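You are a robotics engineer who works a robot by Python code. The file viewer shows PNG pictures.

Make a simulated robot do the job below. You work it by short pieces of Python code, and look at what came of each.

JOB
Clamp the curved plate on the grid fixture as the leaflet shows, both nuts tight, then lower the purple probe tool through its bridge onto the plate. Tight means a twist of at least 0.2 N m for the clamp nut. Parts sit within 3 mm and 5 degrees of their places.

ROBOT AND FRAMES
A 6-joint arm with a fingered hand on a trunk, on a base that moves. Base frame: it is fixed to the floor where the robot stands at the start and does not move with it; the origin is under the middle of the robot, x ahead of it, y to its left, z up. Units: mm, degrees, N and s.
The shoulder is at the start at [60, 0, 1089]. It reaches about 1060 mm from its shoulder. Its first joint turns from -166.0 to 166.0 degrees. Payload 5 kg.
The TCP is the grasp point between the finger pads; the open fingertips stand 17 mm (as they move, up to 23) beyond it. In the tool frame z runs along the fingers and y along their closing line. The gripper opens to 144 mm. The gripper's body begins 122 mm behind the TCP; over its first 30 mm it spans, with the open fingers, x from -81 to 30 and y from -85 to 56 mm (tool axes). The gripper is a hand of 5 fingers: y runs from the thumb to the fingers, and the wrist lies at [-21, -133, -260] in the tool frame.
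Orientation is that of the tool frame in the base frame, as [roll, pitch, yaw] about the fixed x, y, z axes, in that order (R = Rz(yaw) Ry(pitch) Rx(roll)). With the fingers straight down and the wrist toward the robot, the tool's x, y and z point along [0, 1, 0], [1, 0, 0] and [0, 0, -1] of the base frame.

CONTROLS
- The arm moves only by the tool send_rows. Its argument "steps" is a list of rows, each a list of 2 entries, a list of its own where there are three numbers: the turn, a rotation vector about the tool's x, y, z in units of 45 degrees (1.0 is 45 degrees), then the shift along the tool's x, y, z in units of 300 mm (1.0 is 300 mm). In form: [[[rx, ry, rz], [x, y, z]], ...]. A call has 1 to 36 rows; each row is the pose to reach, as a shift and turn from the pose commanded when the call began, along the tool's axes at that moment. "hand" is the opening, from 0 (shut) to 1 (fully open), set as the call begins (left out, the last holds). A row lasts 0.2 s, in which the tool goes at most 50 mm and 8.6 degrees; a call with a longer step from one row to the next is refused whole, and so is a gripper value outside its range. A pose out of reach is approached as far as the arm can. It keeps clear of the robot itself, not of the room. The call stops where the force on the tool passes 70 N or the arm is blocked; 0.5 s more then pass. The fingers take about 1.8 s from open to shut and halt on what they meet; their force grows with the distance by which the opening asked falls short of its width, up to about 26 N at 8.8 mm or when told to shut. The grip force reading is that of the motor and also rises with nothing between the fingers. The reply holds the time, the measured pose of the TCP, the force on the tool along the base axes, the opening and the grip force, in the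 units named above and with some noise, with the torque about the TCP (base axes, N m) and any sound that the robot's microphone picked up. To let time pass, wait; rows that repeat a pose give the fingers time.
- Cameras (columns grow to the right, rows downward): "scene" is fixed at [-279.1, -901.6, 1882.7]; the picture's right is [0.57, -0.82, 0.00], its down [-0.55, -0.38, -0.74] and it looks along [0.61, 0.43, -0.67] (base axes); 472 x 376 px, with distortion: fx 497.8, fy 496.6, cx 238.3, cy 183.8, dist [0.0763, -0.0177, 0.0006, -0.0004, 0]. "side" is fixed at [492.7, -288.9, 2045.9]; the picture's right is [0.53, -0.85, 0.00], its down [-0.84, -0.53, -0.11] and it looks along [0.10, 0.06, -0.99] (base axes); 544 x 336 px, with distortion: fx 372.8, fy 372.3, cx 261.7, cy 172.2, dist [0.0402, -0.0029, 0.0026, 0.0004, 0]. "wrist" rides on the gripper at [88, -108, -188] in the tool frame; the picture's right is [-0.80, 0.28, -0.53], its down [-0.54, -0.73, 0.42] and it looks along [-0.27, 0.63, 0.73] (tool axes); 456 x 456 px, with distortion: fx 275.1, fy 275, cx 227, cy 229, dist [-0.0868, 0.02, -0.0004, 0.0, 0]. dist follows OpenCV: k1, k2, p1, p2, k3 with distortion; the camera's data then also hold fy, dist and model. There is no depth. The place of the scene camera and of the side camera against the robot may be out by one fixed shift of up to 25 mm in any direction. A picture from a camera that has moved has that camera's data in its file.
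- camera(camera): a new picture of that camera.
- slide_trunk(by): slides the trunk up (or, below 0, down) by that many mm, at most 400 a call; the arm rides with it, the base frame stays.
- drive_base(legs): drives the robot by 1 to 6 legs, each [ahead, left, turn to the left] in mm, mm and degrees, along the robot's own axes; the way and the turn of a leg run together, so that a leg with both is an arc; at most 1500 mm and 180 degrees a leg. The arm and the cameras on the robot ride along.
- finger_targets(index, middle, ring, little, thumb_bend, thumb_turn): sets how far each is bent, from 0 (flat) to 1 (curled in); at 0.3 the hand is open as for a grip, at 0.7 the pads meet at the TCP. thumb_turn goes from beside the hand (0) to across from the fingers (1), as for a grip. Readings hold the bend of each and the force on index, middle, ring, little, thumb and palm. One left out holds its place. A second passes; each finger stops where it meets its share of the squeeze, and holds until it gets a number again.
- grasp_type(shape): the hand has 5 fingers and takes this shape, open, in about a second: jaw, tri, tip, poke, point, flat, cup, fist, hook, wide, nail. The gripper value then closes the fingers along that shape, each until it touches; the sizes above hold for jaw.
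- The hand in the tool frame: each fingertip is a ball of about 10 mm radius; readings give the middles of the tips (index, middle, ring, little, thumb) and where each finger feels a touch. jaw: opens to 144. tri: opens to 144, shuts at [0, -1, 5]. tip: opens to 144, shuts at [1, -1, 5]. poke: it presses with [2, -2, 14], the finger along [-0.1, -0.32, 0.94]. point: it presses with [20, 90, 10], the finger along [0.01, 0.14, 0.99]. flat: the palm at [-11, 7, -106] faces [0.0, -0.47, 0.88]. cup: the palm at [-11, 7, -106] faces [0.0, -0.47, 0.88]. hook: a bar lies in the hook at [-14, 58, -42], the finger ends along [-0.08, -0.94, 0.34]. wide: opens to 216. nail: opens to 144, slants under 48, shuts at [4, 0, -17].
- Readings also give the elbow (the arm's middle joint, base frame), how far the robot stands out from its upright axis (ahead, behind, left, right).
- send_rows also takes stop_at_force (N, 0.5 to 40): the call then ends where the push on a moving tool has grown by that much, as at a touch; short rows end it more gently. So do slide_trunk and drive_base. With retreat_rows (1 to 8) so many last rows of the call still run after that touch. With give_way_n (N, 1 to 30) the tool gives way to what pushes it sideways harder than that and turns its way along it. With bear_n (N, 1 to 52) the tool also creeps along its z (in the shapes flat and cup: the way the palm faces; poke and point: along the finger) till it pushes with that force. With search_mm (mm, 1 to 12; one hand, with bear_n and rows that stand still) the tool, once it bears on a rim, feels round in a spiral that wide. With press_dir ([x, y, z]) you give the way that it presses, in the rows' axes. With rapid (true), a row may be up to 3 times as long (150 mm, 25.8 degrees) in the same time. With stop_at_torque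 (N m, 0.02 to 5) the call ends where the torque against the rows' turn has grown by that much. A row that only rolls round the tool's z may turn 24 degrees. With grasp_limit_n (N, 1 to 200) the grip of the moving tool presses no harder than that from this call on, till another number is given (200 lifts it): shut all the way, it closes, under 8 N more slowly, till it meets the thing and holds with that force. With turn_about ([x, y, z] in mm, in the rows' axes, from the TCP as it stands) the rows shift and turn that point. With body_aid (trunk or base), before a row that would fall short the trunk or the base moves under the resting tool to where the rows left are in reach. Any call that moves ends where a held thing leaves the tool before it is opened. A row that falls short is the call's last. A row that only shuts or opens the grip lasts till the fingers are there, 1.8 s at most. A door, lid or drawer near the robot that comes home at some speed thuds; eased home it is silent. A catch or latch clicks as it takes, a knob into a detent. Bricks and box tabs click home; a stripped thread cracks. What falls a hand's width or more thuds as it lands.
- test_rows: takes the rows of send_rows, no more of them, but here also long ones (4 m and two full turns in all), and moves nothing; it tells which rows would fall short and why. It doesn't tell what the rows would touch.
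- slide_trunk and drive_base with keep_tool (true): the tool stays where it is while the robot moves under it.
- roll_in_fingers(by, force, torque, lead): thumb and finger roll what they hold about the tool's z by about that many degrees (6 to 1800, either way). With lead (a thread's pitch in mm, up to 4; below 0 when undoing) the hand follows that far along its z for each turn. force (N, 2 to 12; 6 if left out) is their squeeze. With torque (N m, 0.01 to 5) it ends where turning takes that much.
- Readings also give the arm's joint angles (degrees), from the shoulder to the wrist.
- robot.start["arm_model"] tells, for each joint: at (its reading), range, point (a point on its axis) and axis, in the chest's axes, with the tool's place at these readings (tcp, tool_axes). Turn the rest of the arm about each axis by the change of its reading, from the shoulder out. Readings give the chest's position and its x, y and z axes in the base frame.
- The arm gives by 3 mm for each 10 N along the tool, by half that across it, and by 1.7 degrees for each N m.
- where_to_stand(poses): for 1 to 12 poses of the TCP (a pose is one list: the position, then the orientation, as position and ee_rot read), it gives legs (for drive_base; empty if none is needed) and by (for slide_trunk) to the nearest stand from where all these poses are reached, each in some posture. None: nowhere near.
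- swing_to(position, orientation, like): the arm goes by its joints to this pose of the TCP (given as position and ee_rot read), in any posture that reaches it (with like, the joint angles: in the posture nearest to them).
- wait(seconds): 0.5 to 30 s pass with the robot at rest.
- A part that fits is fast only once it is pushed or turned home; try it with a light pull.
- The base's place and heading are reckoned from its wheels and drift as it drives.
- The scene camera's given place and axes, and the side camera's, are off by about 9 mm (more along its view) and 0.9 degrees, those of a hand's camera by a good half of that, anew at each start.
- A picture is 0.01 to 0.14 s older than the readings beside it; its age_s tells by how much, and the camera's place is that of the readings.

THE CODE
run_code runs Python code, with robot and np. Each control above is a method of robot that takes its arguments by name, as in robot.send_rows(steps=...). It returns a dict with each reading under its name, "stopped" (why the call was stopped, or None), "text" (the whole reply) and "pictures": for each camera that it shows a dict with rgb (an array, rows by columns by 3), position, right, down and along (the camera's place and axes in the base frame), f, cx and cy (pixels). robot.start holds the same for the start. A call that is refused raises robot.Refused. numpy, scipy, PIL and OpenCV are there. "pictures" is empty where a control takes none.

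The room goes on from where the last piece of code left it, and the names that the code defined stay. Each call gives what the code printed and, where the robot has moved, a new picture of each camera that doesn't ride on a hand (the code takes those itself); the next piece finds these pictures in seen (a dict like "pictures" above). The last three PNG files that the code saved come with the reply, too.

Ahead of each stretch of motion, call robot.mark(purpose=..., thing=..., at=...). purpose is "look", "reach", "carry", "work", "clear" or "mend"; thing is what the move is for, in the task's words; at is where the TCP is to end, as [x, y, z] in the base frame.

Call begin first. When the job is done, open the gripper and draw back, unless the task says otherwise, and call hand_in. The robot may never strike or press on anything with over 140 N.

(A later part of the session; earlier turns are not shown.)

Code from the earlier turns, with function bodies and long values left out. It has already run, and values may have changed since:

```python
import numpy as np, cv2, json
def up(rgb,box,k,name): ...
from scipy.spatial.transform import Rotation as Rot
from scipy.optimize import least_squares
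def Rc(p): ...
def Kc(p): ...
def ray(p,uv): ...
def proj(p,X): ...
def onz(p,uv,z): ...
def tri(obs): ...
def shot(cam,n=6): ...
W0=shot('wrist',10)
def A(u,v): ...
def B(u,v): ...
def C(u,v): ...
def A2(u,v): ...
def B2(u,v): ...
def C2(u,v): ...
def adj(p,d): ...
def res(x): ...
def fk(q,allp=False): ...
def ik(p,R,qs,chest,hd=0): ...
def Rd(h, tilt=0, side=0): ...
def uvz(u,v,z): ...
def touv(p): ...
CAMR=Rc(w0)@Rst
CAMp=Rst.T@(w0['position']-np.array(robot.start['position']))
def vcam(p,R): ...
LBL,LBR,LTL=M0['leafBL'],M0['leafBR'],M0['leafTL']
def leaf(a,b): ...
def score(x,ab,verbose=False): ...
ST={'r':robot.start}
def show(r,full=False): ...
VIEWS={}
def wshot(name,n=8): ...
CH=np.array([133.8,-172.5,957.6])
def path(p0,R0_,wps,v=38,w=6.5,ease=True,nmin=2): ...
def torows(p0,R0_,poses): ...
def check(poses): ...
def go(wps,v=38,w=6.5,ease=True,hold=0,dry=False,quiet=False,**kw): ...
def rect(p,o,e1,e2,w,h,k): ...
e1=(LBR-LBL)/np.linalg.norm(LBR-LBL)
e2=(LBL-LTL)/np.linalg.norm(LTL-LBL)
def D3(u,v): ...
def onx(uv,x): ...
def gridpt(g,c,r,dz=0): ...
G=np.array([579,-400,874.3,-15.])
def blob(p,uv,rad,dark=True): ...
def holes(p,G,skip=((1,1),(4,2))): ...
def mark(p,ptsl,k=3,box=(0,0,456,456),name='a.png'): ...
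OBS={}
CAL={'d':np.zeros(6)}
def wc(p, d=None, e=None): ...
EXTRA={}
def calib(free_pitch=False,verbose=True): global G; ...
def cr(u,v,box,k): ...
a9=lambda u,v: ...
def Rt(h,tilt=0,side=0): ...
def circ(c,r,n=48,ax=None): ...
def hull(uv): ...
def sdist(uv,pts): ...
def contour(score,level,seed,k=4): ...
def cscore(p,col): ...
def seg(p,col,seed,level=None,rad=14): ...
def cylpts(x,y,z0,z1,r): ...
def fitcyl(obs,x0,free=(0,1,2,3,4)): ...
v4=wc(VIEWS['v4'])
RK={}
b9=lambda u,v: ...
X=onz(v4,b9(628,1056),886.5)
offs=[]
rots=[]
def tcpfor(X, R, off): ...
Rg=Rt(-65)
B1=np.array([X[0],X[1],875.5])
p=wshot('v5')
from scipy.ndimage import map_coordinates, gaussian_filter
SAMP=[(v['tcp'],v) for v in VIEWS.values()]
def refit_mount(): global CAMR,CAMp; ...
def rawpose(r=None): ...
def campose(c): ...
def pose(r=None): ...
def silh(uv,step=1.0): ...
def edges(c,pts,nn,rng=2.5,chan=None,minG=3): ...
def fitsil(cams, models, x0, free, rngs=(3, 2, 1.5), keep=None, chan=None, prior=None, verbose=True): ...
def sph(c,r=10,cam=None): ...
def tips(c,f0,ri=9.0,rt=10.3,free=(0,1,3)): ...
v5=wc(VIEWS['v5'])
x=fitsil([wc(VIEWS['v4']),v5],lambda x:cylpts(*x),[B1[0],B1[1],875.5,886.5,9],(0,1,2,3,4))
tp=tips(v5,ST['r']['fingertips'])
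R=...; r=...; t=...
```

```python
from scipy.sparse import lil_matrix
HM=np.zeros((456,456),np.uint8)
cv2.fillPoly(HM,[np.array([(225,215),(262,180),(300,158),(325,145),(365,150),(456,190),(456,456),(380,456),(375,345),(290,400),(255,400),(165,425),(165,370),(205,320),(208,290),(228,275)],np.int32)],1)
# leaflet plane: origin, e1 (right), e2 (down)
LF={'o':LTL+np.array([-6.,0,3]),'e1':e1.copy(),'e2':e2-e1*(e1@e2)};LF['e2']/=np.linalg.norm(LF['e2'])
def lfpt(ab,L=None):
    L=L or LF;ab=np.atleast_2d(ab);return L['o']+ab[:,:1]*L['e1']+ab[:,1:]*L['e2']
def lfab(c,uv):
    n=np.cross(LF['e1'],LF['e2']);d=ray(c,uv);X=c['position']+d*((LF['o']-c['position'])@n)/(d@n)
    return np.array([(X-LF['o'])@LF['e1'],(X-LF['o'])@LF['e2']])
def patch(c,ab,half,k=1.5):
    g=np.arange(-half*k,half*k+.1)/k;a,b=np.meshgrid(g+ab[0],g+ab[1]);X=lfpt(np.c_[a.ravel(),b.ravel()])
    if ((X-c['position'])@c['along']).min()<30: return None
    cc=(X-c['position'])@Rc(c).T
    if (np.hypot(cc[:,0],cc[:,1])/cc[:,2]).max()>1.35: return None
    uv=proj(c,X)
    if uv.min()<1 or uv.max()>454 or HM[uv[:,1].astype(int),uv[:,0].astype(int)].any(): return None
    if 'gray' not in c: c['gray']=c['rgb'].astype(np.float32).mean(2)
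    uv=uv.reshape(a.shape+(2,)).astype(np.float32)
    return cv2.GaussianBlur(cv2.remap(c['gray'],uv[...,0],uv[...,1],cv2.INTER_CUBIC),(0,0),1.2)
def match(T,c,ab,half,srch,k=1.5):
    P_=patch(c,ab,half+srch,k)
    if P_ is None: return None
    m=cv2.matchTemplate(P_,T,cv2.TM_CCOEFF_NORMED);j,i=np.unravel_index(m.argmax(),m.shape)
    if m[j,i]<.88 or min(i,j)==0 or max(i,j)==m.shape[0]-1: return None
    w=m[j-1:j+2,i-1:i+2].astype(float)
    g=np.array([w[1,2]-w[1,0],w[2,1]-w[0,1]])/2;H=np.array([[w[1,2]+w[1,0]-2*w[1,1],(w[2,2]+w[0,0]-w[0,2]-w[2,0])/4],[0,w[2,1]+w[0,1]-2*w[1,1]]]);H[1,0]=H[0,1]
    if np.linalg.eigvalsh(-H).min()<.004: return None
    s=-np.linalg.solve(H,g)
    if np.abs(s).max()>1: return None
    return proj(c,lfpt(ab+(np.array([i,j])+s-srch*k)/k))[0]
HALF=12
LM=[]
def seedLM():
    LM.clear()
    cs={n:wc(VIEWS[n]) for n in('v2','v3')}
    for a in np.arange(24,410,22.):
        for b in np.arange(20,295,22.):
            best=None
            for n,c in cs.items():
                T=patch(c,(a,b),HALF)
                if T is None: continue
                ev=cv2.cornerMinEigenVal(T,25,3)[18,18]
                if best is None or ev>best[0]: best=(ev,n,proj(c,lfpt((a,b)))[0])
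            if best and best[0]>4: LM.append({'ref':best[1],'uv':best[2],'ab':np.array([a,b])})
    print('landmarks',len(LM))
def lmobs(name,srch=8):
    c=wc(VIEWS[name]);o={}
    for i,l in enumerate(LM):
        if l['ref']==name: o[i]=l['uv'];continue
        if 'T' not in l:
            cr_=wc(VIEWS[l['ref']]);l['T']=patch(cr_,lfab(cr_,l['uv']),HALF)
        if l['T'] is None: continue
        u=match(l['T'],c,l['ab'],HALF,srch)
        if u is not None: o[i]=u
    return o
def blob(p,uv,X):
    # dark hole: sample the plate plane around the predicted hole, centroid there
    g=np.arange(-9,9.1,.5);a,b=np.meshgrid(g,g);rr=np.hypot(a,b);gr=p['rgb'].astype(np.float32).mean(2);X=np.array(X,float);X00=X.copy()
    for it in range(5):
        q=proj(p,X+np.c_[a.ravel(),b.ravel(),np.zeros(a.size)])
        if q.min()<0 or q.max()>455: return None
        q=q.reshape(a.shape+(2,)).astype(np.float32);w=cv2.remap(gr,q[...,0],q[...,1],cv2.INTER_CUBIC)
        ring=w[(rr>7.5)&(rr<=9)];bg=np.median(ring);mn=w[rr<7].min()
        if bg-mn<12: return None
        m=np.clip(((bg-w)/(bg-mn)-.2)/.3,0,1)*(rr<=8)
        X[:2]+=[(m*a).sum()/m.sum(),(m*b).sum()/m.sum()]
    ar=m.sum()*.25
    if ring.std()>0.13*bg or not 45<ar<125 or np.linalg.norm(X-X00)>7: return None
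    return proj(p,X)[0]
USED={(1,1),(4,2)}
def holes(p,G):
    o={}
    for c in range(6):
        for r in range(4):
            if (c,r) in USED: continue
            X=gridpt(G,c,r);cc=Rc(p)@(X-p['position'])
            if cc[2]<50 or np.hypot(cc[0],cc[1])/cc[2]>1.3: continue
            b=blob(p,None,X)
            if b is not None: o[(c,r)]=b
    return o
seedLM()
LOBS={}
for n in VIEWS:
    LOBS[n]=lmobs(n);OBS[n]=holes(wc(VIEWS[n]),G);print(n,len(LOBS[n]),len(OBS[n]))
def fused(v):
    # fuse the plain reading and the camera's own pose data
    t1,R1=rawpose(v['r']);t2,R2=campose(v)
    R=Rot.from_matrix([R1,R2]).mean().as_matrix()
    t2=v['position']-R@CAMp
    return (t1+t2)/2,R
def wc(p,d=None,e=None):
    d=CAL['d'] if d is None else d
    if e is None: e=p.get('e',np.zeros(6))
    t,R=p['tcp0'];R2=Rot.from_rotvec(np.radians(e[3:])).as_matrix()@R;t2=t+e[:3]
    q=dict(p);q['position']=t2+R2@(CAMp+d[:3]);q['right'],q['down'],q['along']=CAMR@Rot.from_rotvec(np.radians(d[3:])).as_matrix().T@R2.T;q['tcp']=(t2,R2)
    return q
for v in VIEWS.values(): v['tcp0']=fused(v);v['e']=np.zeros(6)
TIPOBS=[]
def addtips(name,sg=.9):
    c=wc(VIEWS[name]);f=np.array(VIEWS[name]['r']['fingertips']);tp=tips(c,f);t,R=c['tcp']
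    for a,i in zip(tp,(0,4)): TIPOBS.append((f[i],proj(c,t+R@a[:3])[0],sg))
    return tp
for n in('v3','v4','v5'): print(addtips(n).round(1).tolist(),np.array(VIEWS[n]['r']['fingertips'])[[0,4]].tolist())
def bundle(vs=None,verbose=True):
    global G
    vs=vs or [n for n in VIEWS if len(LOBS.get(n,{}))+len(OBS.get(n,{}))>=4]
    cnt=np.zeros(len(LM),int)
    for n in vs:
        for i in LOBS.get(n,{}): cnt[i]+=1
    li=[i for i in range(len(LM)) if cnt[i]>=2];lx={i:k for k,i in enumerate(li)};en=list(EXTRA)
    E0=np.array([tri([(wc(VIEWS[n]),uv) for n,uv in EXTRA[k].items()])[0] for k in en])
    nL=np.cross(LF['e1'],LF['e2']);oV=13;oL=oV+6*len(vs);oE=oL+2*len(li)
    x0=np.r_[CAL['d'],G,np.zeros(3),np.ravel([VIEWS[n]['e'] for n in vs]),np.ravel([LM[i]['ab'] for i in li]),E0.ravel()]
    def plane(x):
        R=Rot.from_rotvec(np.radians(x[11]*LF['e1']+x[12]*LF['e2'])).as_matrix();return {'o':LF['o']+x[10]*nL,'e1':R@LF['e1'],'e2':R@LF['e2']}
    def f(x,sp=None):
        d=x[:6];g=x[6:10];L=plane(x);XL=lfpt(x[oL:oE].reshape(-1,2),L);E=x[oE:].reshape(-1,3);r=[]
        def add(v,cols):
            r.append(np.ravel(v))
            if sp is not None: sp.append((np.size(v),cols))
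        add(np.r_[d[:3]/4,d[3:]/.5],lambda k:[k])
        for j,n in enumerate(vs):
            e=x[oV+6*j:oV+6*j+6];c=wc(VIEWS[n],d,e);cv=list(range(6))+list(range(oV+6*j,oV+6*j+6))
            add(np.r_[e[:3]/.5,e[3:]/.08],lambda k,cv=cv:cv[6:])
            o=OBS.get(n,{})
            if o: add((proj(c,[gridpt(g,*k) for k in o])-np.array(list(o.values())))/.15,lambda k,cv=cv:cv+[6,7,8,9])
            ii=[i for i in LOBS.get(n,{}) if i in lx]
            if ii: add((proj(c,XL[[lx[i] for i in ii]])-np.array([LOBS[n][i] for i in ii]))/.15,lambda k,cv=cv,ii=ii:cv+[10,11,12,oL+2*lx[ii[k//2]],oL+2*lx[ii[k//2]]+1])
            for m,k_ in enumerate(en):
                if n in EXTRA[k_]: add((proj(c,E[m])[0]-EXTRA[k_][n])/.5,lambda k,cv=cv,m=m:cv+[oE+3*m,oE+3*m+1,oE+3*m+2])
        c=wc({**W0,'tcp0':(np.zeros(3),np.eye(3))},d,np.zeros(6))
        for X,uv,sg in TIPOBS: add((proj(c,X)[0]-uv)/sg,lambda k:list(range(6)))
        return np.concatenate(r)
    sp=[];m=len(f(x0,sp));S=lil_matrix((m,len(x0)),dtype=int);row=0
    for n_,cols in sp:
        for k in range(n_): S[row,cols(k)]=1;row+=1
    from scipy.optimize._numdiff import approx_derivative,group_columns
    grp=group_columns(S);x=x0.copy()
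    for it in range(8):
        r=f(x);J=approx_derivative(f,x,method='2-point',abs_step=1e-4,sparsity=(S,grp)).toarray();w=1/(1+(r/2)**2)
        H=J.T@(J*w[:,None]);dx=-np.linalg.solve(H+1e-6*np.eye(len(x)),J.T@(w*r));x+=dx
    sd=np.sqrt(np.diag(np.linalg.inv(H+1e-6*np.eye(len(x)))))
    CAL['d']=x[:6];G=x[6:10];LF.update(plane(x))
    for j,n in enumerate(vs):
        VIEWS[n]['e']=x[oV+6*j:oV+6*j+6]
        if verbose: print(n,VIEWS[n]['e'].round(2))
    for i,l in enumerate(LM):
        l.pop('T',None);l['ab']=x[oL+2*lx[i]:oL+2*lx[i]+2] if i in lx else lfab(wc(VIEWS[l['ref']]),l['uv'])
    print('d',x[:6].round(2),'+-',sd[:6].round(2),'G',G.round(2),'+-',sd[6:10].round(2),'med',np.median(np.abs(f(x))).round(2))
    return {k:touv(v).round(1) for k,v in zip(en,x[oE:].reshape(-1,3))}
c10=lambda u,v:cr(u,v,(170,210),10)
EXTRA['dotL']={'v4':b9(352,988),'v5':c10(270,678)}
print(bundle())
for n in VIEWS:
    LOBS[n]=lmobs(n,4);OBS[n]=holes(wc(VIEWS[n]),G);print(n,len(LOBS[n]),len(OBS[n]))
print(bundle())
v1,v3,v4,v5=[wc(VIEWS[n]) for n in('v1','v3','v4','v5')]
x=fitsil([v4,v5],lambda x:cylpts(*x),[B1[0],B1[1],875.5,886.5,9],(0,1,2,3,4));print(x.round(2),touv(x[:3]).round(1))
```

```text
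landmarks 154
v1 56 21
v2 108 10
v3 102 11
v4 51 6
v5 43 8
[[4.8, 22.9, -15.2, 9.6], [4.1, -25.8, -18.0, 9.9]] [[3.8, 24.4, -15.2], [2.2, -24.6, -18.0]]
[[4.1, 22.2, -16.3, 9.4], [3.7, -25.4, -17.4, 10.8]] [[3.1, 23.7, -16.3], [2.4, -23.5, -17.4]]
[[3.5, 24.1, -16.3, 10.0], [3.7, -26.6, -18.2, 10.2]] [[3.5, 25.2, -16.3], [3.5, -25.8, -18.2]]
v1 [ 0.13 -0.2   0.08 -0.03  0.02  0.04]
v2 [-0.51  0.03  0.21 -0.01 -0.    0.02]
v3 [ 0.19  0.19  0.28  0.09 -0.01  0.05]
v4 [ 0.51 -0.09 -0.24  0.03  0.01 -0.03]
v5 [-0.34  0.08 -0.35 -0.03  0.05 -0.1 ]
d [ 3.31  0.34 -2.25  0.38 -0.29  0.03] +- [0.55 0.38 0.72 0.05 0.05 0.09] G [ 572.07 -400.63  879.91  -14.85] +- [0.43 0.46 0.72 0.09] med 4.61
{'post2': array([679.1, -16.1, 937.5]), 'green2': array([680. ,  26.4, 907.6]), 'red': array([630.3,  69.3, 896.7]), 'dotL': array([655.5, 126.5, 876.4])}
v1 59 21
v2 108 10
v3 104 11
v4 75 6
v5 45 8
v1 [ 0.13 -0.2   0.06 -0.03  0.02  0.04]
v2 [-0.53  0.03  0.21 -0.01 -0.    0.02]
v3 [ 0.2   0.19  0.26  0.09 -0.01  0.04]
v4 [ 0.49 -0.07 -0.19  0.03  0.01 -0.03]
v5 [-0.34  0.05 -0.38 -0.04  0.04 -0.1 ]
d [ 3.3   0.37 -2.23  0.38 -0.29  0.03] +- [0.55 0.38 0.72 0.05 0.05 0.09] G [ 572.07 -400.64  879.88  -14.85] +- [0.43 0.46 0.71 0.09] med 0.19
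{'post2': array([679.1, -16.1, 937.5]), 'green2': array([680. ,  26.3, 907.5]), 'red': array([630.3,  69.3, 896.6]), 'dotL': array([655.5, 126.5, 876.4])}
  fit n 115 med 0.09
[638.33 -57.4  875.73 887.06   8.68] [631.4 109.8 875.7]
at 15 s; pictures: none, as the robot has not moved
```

```python
def locate(name,srch=4):
    v=VIEWS[name];v['tcp0']=fused(v);v['e']=np.zeros(6)
    lo=lmobs(name,srch);ho=holes(wc(v),G);LOBS[name]=lo;OBS[name]=ho
    X=np.array([lfpt(LM[i]['ab'])[0] for i in lo]+[gridpt(G,*k) for k in ho]).reshape(-1,3);uv=np.array(list(lo.values())+list(ho.values())).reshape(-1,2)
    sg=np.r_[np.full(len(lo),.25),np.full(len(ho),.15)][:,None]
    med=0
    if len(X):
        s=least_squares(lambda e:np.r_[e[:3]/.5,e[3:]/.08,((proj(wc(v,None,e),X)-uv)/sg).ravel()],np.zeros(6),loss='cauchy',f_scale=2)
        v['e']=s.x;med=np.median(np.abs(s.fun))
    c=wc(v);ST['pose']=c['tcp'];ST['pr']=ST['r']
    print(name,'lm',len(lo),'holes',len(ho),'e',v['e'].round(2),'med',round(med,2),'tcp',c['tcp'][0].round(1),Rot.from_matrix(c['tcp'][1]).as_euler('xyz',degrees=True).round(2))
    return c
def look(name=None,n=8):
    name=name or 'v%d'%(len(VIEWS)+1)
    p=shot('wrist',n);p['r']=ST['r'];VIEWS[name]=p;p['name']=name
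    return locate(name)
def pose(r=None):
    if ST.get('pr') is not ST['r']: look(n=2)
    return ST['pose']
def intool(X):
    t,R=pose();return R.T@(np.array(X)-t)
def rel(d,n=2,**kw):
    # shift in base axes from the commanded pose, n even rows
    t,R=pose();return show(robot.send_rows(steps=[[[0,0,0],list(map(float,R.T@np.array(d,float)*(i+1)/n/300))] for i in range(n)],**kw))
def still(n=1,**kw): return show(robot.send_rows(steps=[[[0,0,0],[0,0,0]]]*n,**kw))
def zoom(c,X,half=50,k=12,pts=(),name='a.png',gain=1.):
    u,v=proj(c,X)[0];x0=int(np.clip(u-half,0,456-2*half));y0=int(np.clip(v-half,0,456-2*half));box=(x0,y0,x0+2*half,y0+2*half)
    q=dict(c);q['rgb']=(255*(c['rgb']/255.)**(1/gain)).astype(np.uint8)
    mark(q,[proj(c,P_) for P_ in pts],k,box,name);ST['z'+name[0]]=(box,k);return box
def zp(u,v,w='a'):
    box,k=ST['z'+w];return cr(u,v,box,k)
locate('v5')
B1=np.array([x[0],x[1],876.]);print(intool(B1))
NM=np.array([3.2,-0.3,-7.])
r=go([(tcpfor(B1+[0,0,4],Rg,NM),Rg),(tcpfor(B1+[0,0,-5],Rg,NM),Rg)],v=3,ease=False,stop_at_force=3)
c=look();print(intool(B1),r['fingertips'])
zoom(c,B1,gain=1.5)
```

```text
v5 lm 45 holes 8 e [-0.42  0.11 -0.31 -0.03  0.04 -0.08] med 0.14 tcp [637.  -58.4 876.7] [-179.94   -0.19    9.68]
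[ 1.46502928 -0.79020836  0.70977581]
rows 5 ikerr 0.0 maxdq 0 minJ6 92.0 maxJ4 112.0 qend [-31.   9.   0. 112. -62.  92.  98.]
t 16.7 pos [635.2, -58.0, 870.4] rot [179.9, -0.2, 10.3] F [0.6, 0.1, 2.0] T [-0.03, -0.01, 0.02] w 28.9 gf 0.0 stop stopped in row 5: the force on the tool changed by as much as was asked; the commanded pose now lies on the row's line, as far along as the tool got
    finger forces: [2.1, 0.0, 0.1, 0.0, 0.0, 0.0]
    touch: [[4.4, 23.5, -7.6], -, -, -, -]
    joints allow a turn about the tool's z of: [130.0, -80.0]
    stopped in row 5: the force on the tool changed by as much as was asked; the commanded pose now lies on the row's line, as far along as the tool got
v6 lm 43 holes 8 e [ 0.25 -0.66 -0.41  0.09  0.   -0.01] med 0.14 tcp [635.9 -58.1 870.1] [-1.7999e+02 -1.7000e-01  1.0260e+01]
[ 2.52770099 -0.22449736 -5.84295751] [[3.5, 25.2, -16.3], [-12.2, -5.2, -67.5], [-35.0, -10.2, -78.4], [-52.1, -11.1, -88.2], [3.5, -25.8, -18.2]]
at 17 s; pictures: scene, side, a.png
```

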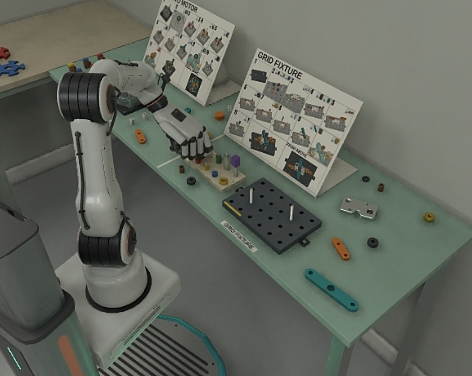

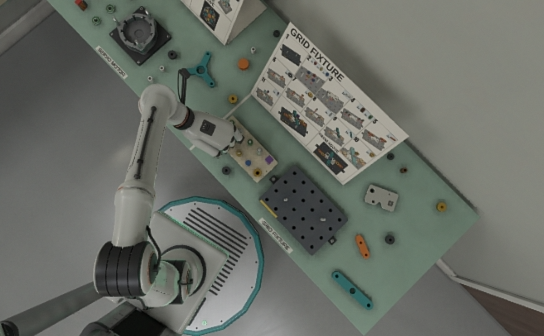

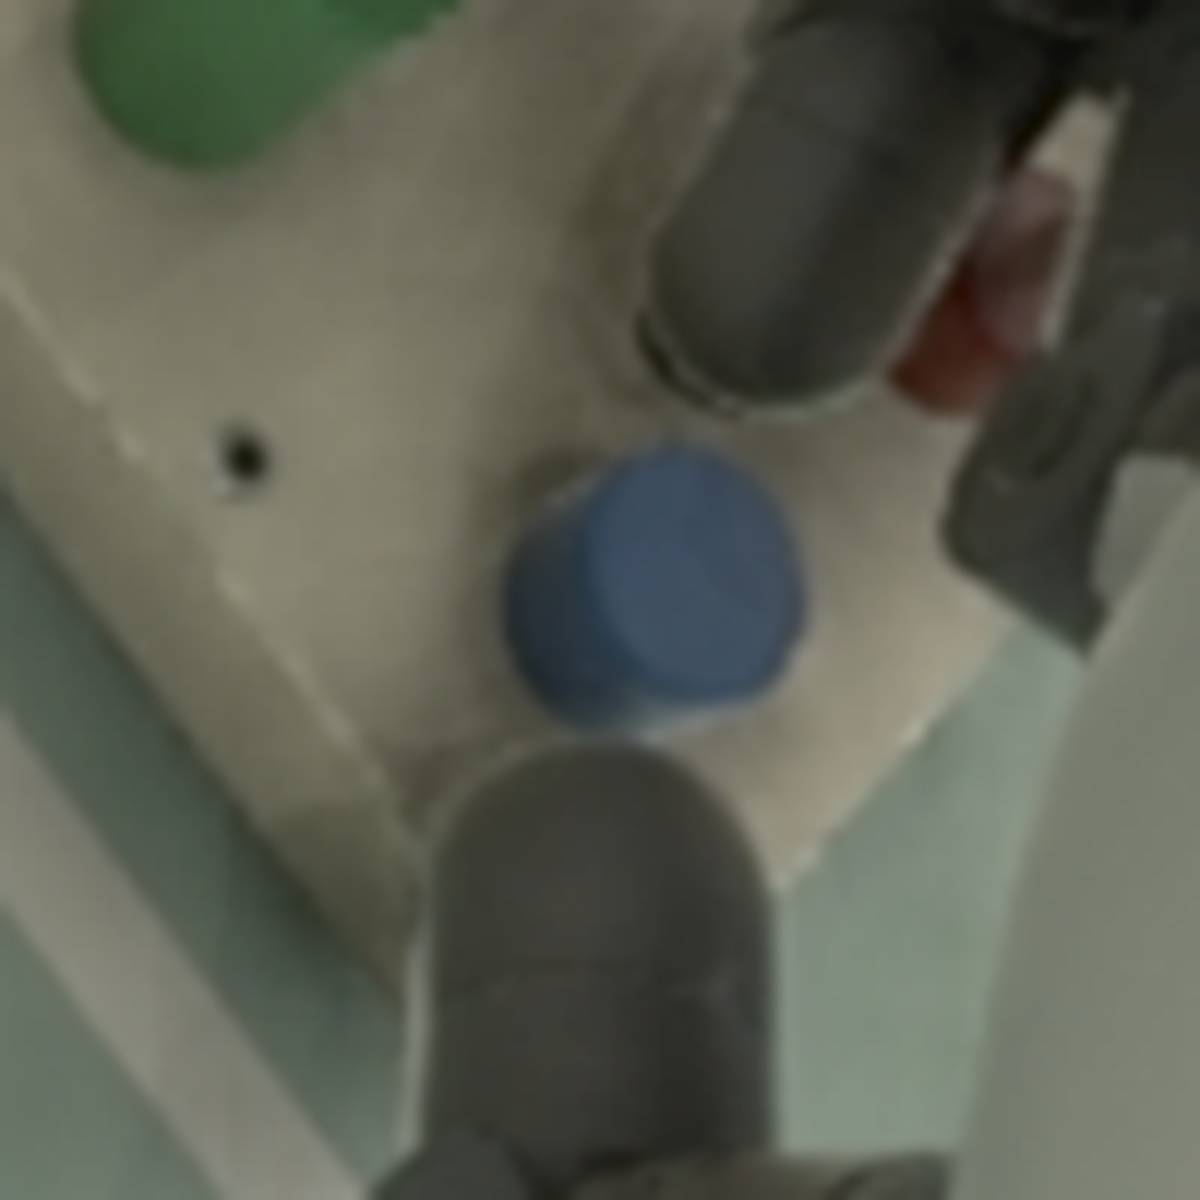

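```python
r=still(2,hand=0,grasp_limit_n=8,bear_n=2)
c=look();print(intool(B1),r['fingertips'])
zoom(c,B1,gain=1.5)
```

```text
t 19.0 pos [635.1, -58.0, 870.3] rot [179.9, -0.1, 10.3] F [1.7, -0.2, 2.8] T [-0.01, 0.04, 0.06] w 13.5 gf 6.8 stop None
    mean force: [0.92, -0.3, 1.76]
    finger forces: [6.6, 0.1, 0.1, 0.1, 3.1, 0.0]
    touch: [[5.5, 8.4, -14.3], -, -, -, [4.3, -9.6, -17.4]]
    joints allow a turn about the tool's z of: [130.0, -80.0]
v7 lm 44 holes 8 e [ 0.28 -0.55 -0.33  0.1  -0.02  0.01] med 0.14 tcp [635.8 -58.  870.2] [-1.7998e+02 -1.5000e-01  1.0300e+01]
[ 2.64310499 -0.10721312 -5.82526666] [[3.6, 15.9, -16.1], [-12.4, -4.0, -80.4], [-35.5, -7.0, -89.5], [-51.6, -8.8, -97.6], [2.7, -19.6, -18.3]]
at 19 s; pictures: scene, side, a.png
```

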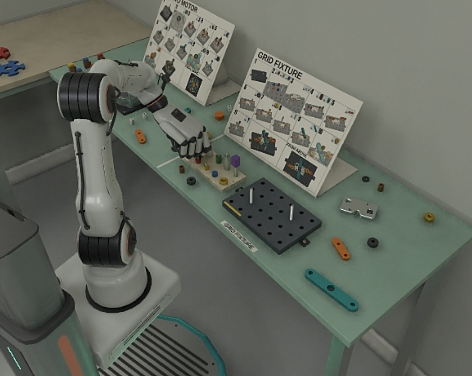

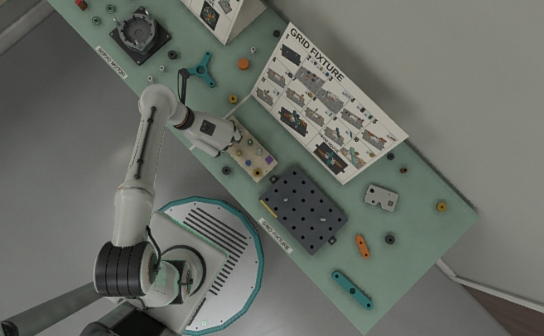

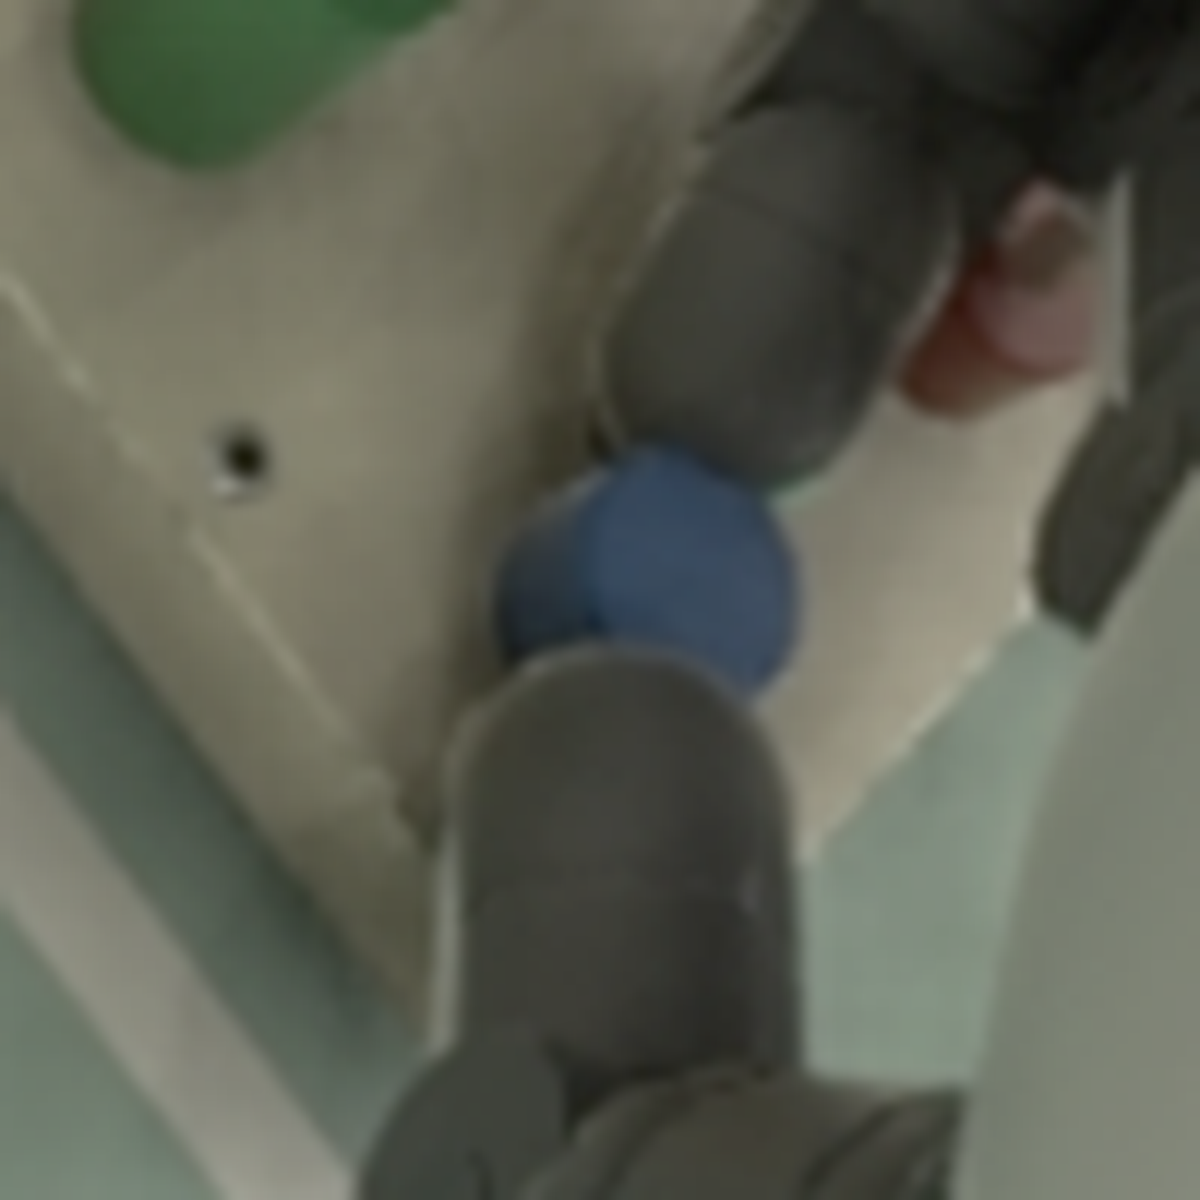

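```python
robot.mark(purpose='carry',thing='blue rest pad',at=list(gridpt(G,2,2,20)))
t,R=pose()
r=go([(t+[0,0,16],R,5),(t+[0,0,40],R,10)])
c=look();print(r['fingertips'])
t,R=c['tcp'];zoom(c,t+R@[3,0,-7],gain=1.5)
```

```text
rows 8 ikerr 0.0 maxdq 1 minJ6 93.0 maxJ4 112.0 qend [-31.   6.   0. 109. -65.  98.  91.]
t 21.0 pos [634.2, -58.5, 909.9] rot [-180.0, -0.1, 10.3] F [-0.5, 1.1, 0.1] T [0.04, 0.02, -0.02] w 12.6 gf 8.5 stop None
    finger forces: [6.0, 0.1, 0.1, 0.0, 6.0, 0.1]
    touch: [[2.4, 8.0, -16.2], -, -, -, [3.7, -9.7, -16.9]]
    joints allow a turn about the tool's z of: [130.0, -80.0]
v8 lm 61 holes 6 e [-0.47 -0.41 -0.63  0.05 -0.01 -0.04] med 0.15 tcp [634.9 -57.6 908.9] [-1.7992e+02 -1.3000e-01  1.0230e+01]
[[4.2, 14.3, -16.8], [-11.3, -3.0, -83.4], [-34.4, -6.1, -93.4], [-52.6, -7.8, -99.7], [2.7, -19.6, -18.3]]
at 21 s; pictures: scene, side, a.png
```

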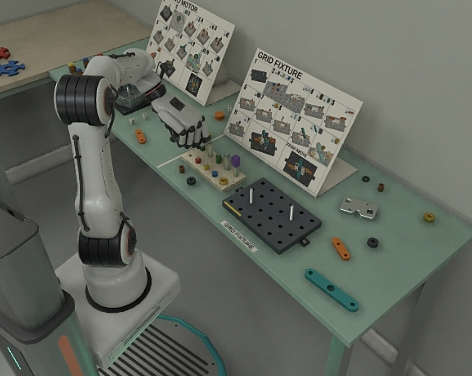

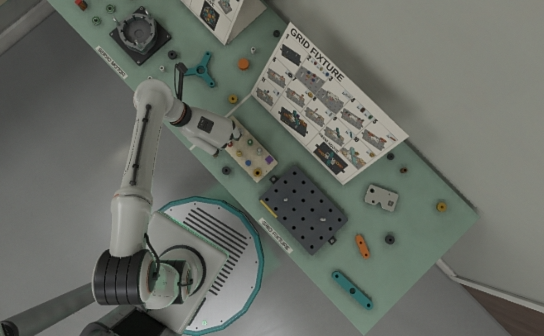

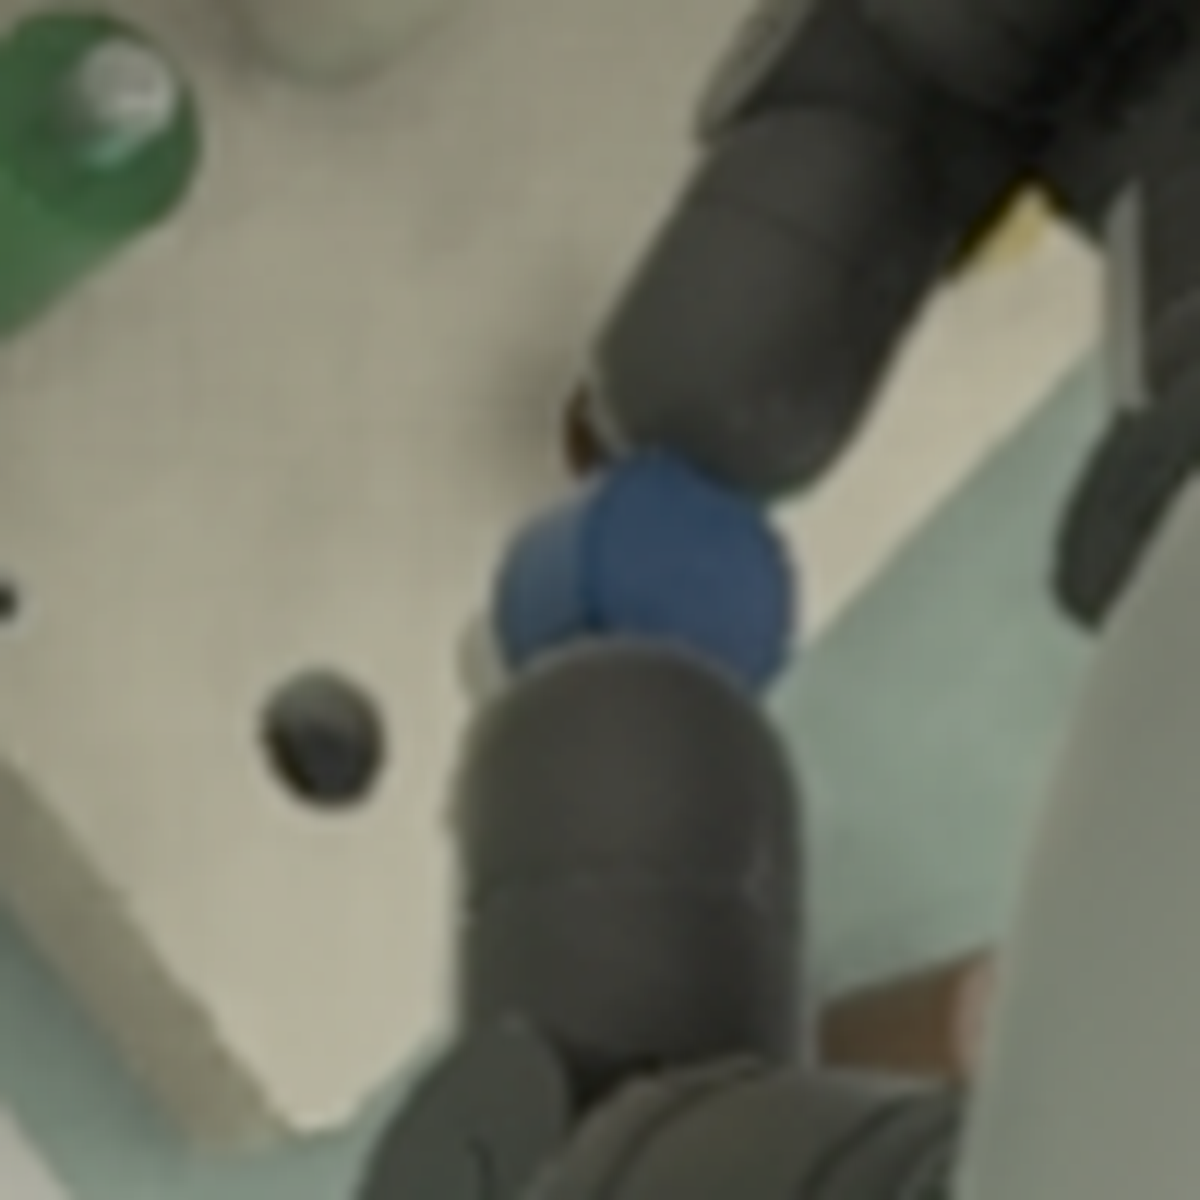

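```python
def axv(tx,ty):
    a=np.array([np.tan(np.radians(tx)),np.tan(np.radians(ty)),1.]);return a/np.linalg.norm(a)
def toolcam(c):
    q=dict(c);t,R=c['tcp'];q['position']=R.T@(c['position']-t);q['right'],q['down'],q['along']=Rc(c)@R;q['tcp']=(np.zeros(3),np.eye(3));return q
def rod(x,s0,s1,r):   # x: point(3), lean tx, ty ; tool axes, s along the axis (downward)
    a=axv(x[3],x[4]);return np.r_[circ(x[:3]+a*s0,r,ax=a),circ(x[:3]+a*s1,r,ax=a)]
def fingermask(c,grow=1.5):
    f=np.array(c['r']['fingertips']);q=toolcam(c);out=[]
    for a,b,r_ in((f[0],f[0]+[2,18,-22],9.3),(f[4],f[4]+[1,-28,-8],10.5)):
        out.append(np.r_[proj(q,sph(a+[.8,-1,0],r_+grow,q)),proj(q,sph(b,r_+grow,q))])
    return out
def nofinger(c,pts,nn,mi,x):
    k=np.ones(len(pts),bool)
    for m in fingermask(c): k&=sdist(m,pts)>0
    return k
def inhand(c,parts,x0,free=(0,1,3,4),name='a.png',prior=None,keep=nofinger,rngs=(3,2,1.5),half=40,k=14):
    q=toolcam(c);ms=[(lambda x,p_=p_:rod(x,*p_)) for p_ in parts]
    x=fitsil([q],ms,x0,free,keep=keep,prior=prior,rngs=rngs);print('  in hand',x.round(2))
    if name: zoom(q,x[:3],half,k,[m(x) for m in ms],name,1.5)
    return x
v7=wc(VIEWS['v7']);v8=wc(VIEWS['v8'])
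PAD=[(-11.5,0,8.8),(-11.5,-11.5,8.8)]
x7=inhand(v7,PAD,[2.6,0,-5.8,0,0],name=None)
x8=inhand(v8,PAD,[2.6,0,-5.8,0,0])
q=toolcam(v8);zoom(q,x8[:3],30,20,[rod(x8,0,10,4.5),rod(x8,-11.5,0,8.8)],'a.png',1.5)
hx=onz(v8,cr(323,738,*((zoom(v8,v8['tcp'][0]+v8['tcp'][1]@[3,0,-7],name='c.png',gain=1.5)),12)),876.);print('rack hole',hx.round(1))
v1,v2,v3=[wc(VIEWS[n]) for n in('v1','v2','v3')]
for n,o in(('L',[(v1,D3(508,311)),(v3,D3(481,1250))]),('R',[(v1,D3(713,464)),(v2,D3(336,1092)),(v3,D3(804,1323))])):
    X,e=tri(o);print(n,X.round(1),e,gridpt(G,*((1,1) if n=='L' else (4,2))).round(1))
def handcaps(shape='nail',w=28):
    o=(w-28)/2
    if shape=='nail':
        return [((3.5,25+o,-16.3),(6,42+o*.8,-38),9.5),((6,42+o*.8,-38),(9,58+o*.3,-66),10.5),((9,58+o*.3,-66),(12,48,-101),12),
        ((3,-25-o,-18),(4,-53-o,-25),11),((4,-53-o,-25),(6,-61-o*.3,-75),13.5),((6,-58,-80),(0,-55,-130),22),
        ((-12,-5,-67),(-12,17,-44),10),((-12,17,-44),(-12,43,-52),10.5),((-12,43,-52),(-12,48,-100),11),
        ((-35,-10,-78),(-35,12,-53),10),((-35,12,-53),(-35,38,-58),10.5),((-35,38,-58),(-35,45,-100),11),
        ((-52,-11,-88),(-55,8,-66),10),((-55,8,-66),(-58,32,-70),10),((-58,32,-70),(-60,40,-105),11)]
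def clearance(t,R,obst,caps):
    P_=np.concatenate([np.c_[t+np.linspace(a,b,8)@R.T,np.full(8,r_)] for a,b,r_ in caps]);out={}
    for n,(X,r_,zt) in obst.items():
        dh=np.maximum(0,np.hypot(*(P_[:,:2]-X[:2]).T)-r_);dz=np.maximum(0,P_[:,2]-zt);out[n]=round(float((np.hypot(dh,dz)-P_[:,3]).min()),1)
    return out
ZG=G[2]
FIX={'SL':(gridpt(G,1,1),4,ZG+52),'SR':(gridpt(G,4,2),4,ZG+52)}
for h in(-65,-75,-90,-100,-110,-120,-130):
    R=Rt(h);t=tcpfor(gridpt(G,3,1),R,(2.6,0,-5.8));print(h,clearance(t,R,FIX,handcaps()),ik(t,R,ST['r']['joint angles'],CH)[0].round())
```

```text
fit n 52 med 0.11
  in hand [ 3.54 -0.54 -5.8   4.43 -0.23]
  fit n 53 med 0.2
  in hand [ 2.79 -1.75 -5.8  -1.99 -2.49]
rack hole [638.6 -56.9 876. ]
L [ 567.5 -337.5  934.1] [array([ 0.1, -0. ]), array([-0.2,  0.1])] [ 568.1 -337.5  879.9]
R [ 576.3 -464.5  931. ] [array([ 0.4, -0.3]), array([-0.3,  1. ]), array([-0.6, -0.4])] [ 576.  -463.8  879.9]
-65 {'SL': 15.0, 'SR': -0.6} [ 21. -14.   0. 134. -59.  56.  72.]
-75 {'SL': 8.4, 'SR': 8.8} [ 18. -10.   0. 131. -62.  64.  79.]
-90 {'SL': 4.2, 'SR': 22.0} [ 16.  -5.   0. 126. -63.  76.  88.]
-100 {'SL': 8.9, 'SR': 29.6} [ 16.  -1.   0. 122. -63.  84.  92.]
-110 {'SL': 16.4, 'SR': 36.6} [ 16.   2.   0. 118. -63.  91.  96.]
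-120 {'SL': 24.6, 'SR': 41.3} [ 17.   6.   0. 114. -62.  97. 100.]
-130 {'SL': 33.7, 'SR': 45.5} [ 18.   9.   0. 110. -61. 104. 103.]
at 21 s; pictures: a.png, c.png
```

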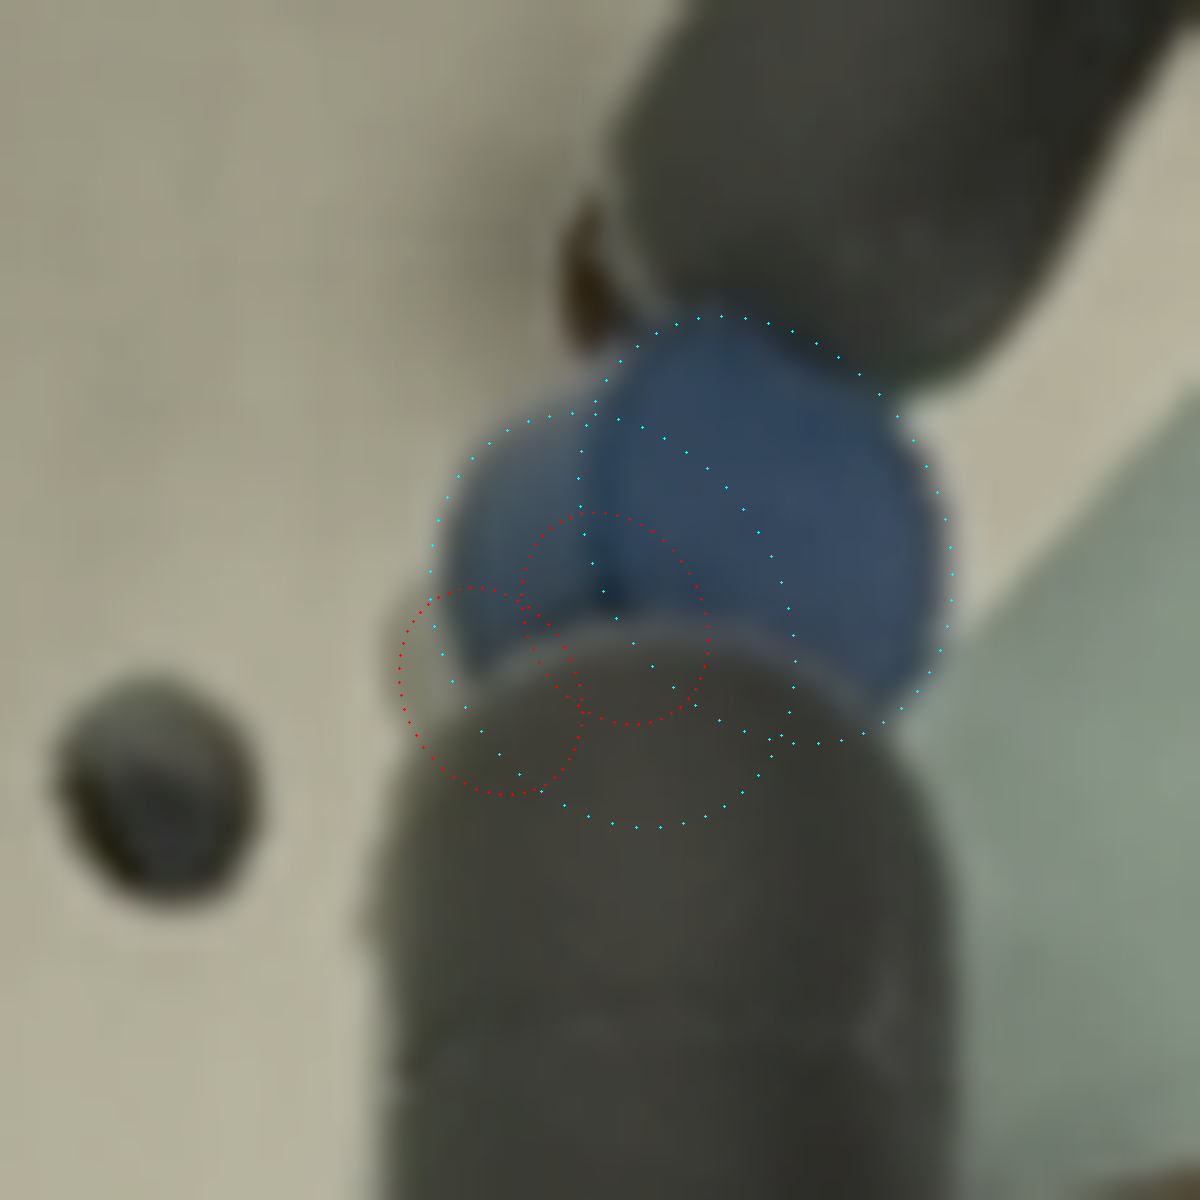

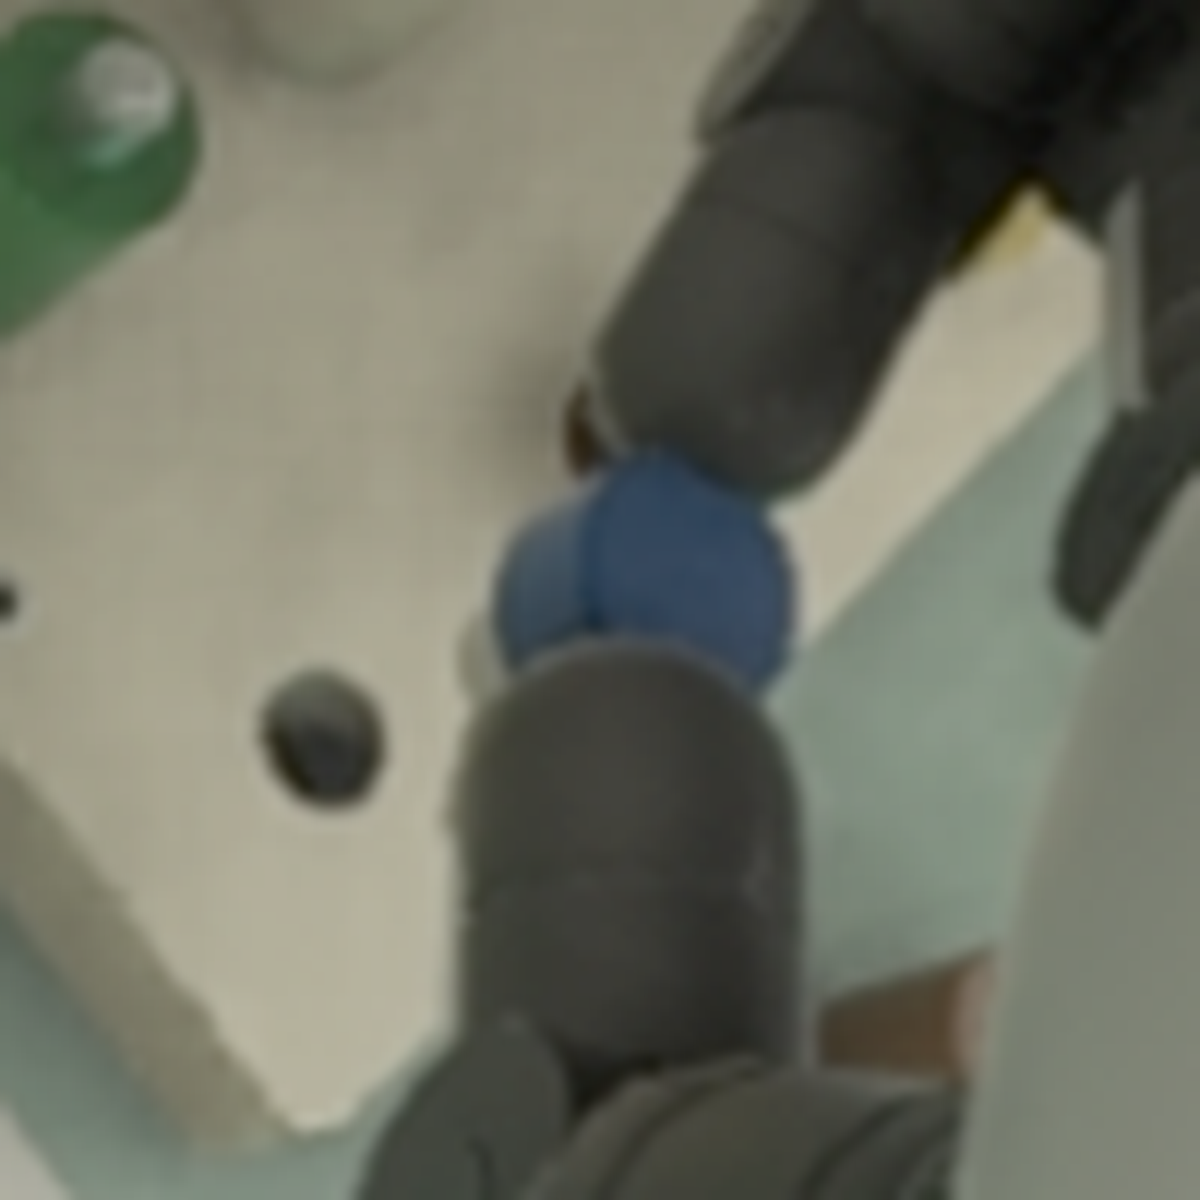

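```python
FIX={'SL':(gridpt(G,1,1),4,ZG+54),'SR':(gridpt(G,4,2),4,ZG+54)}
R=Rt(-115);off=np.array([3.0,-0.7,-5.8]);H=gridpt(G,3,1)
robot.mark(purpose='carry',thing='blue rest pad',at=list(tcpfor(H,R,off)))
tf=tcpfor(H,R,off)
r=go([(uvz(628,70,955),Rt(-68)),(uvz(630,-180,962),Rt(-102)),(tf+[0,0,70],R,25),(tf+[0,0,18],R,18)])
c=look();print(r['fingertips'],intool(H).round(2))
x9=inhand(c,PAD,[3,-.5,-5.8,0,0],name=None)
q=toolcam(c);zoom(q,x9[:3]+[0,0,8],45,13,[rod(x9,0,11,4.5),rod(x9,-11.5,0,8.8),circ(intool(H),5)],'a.png',1.6)
up(c['rgb'],(0,0,456,456),3,'b.png')
```

```text
rows 16 ikerr 0.0 maxdq 6 minJ6 97.0 maxJ4 115.0 qend [ 17.   3.   0. 115. -63.  97.  95.]
t 25.3 pos [544.0, -414.8, 894.5] rot [179.7, -0.1, -40.1] F [-0.4, 1.1, -0.5] T [-0.05, -0.03, -0.02] w 12.3 gf 7.9 stop None
    finger forces: [6.2, 0.0, 0.0, 0.0, 6.3, 0.0]
    touch: [[3.5, 7.7, -16.3], -, -, -, [3.8, -10.3, -15.6]]
    joints allow a turn about the tool's z of: [130.0, -80.0]
v9 lm 0 holes 12 e [-1.37  0.26 -0.52  0.05  0.05 -0.01] med 0.36 tcp [ 544.1 -413.7  893.2] [ 1.7972e+02 -5.0000e-02 -4.0120e+01]
[[4.2, 14.3, -16.8], [-11.3, -3.0, -83.4], [-34.4, -6.1, -93.4], [-52.6, -7.8, -99.7], [2.7, -19.6, -18.3]] [ 3.44 -1.44 13.34]
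  fit n 51 med 0.22
  in hand [ 3.82 -1.95 -5.8   3.01 -4.66]
at 25 s; pictures: scene, side, a.png, b.png
```

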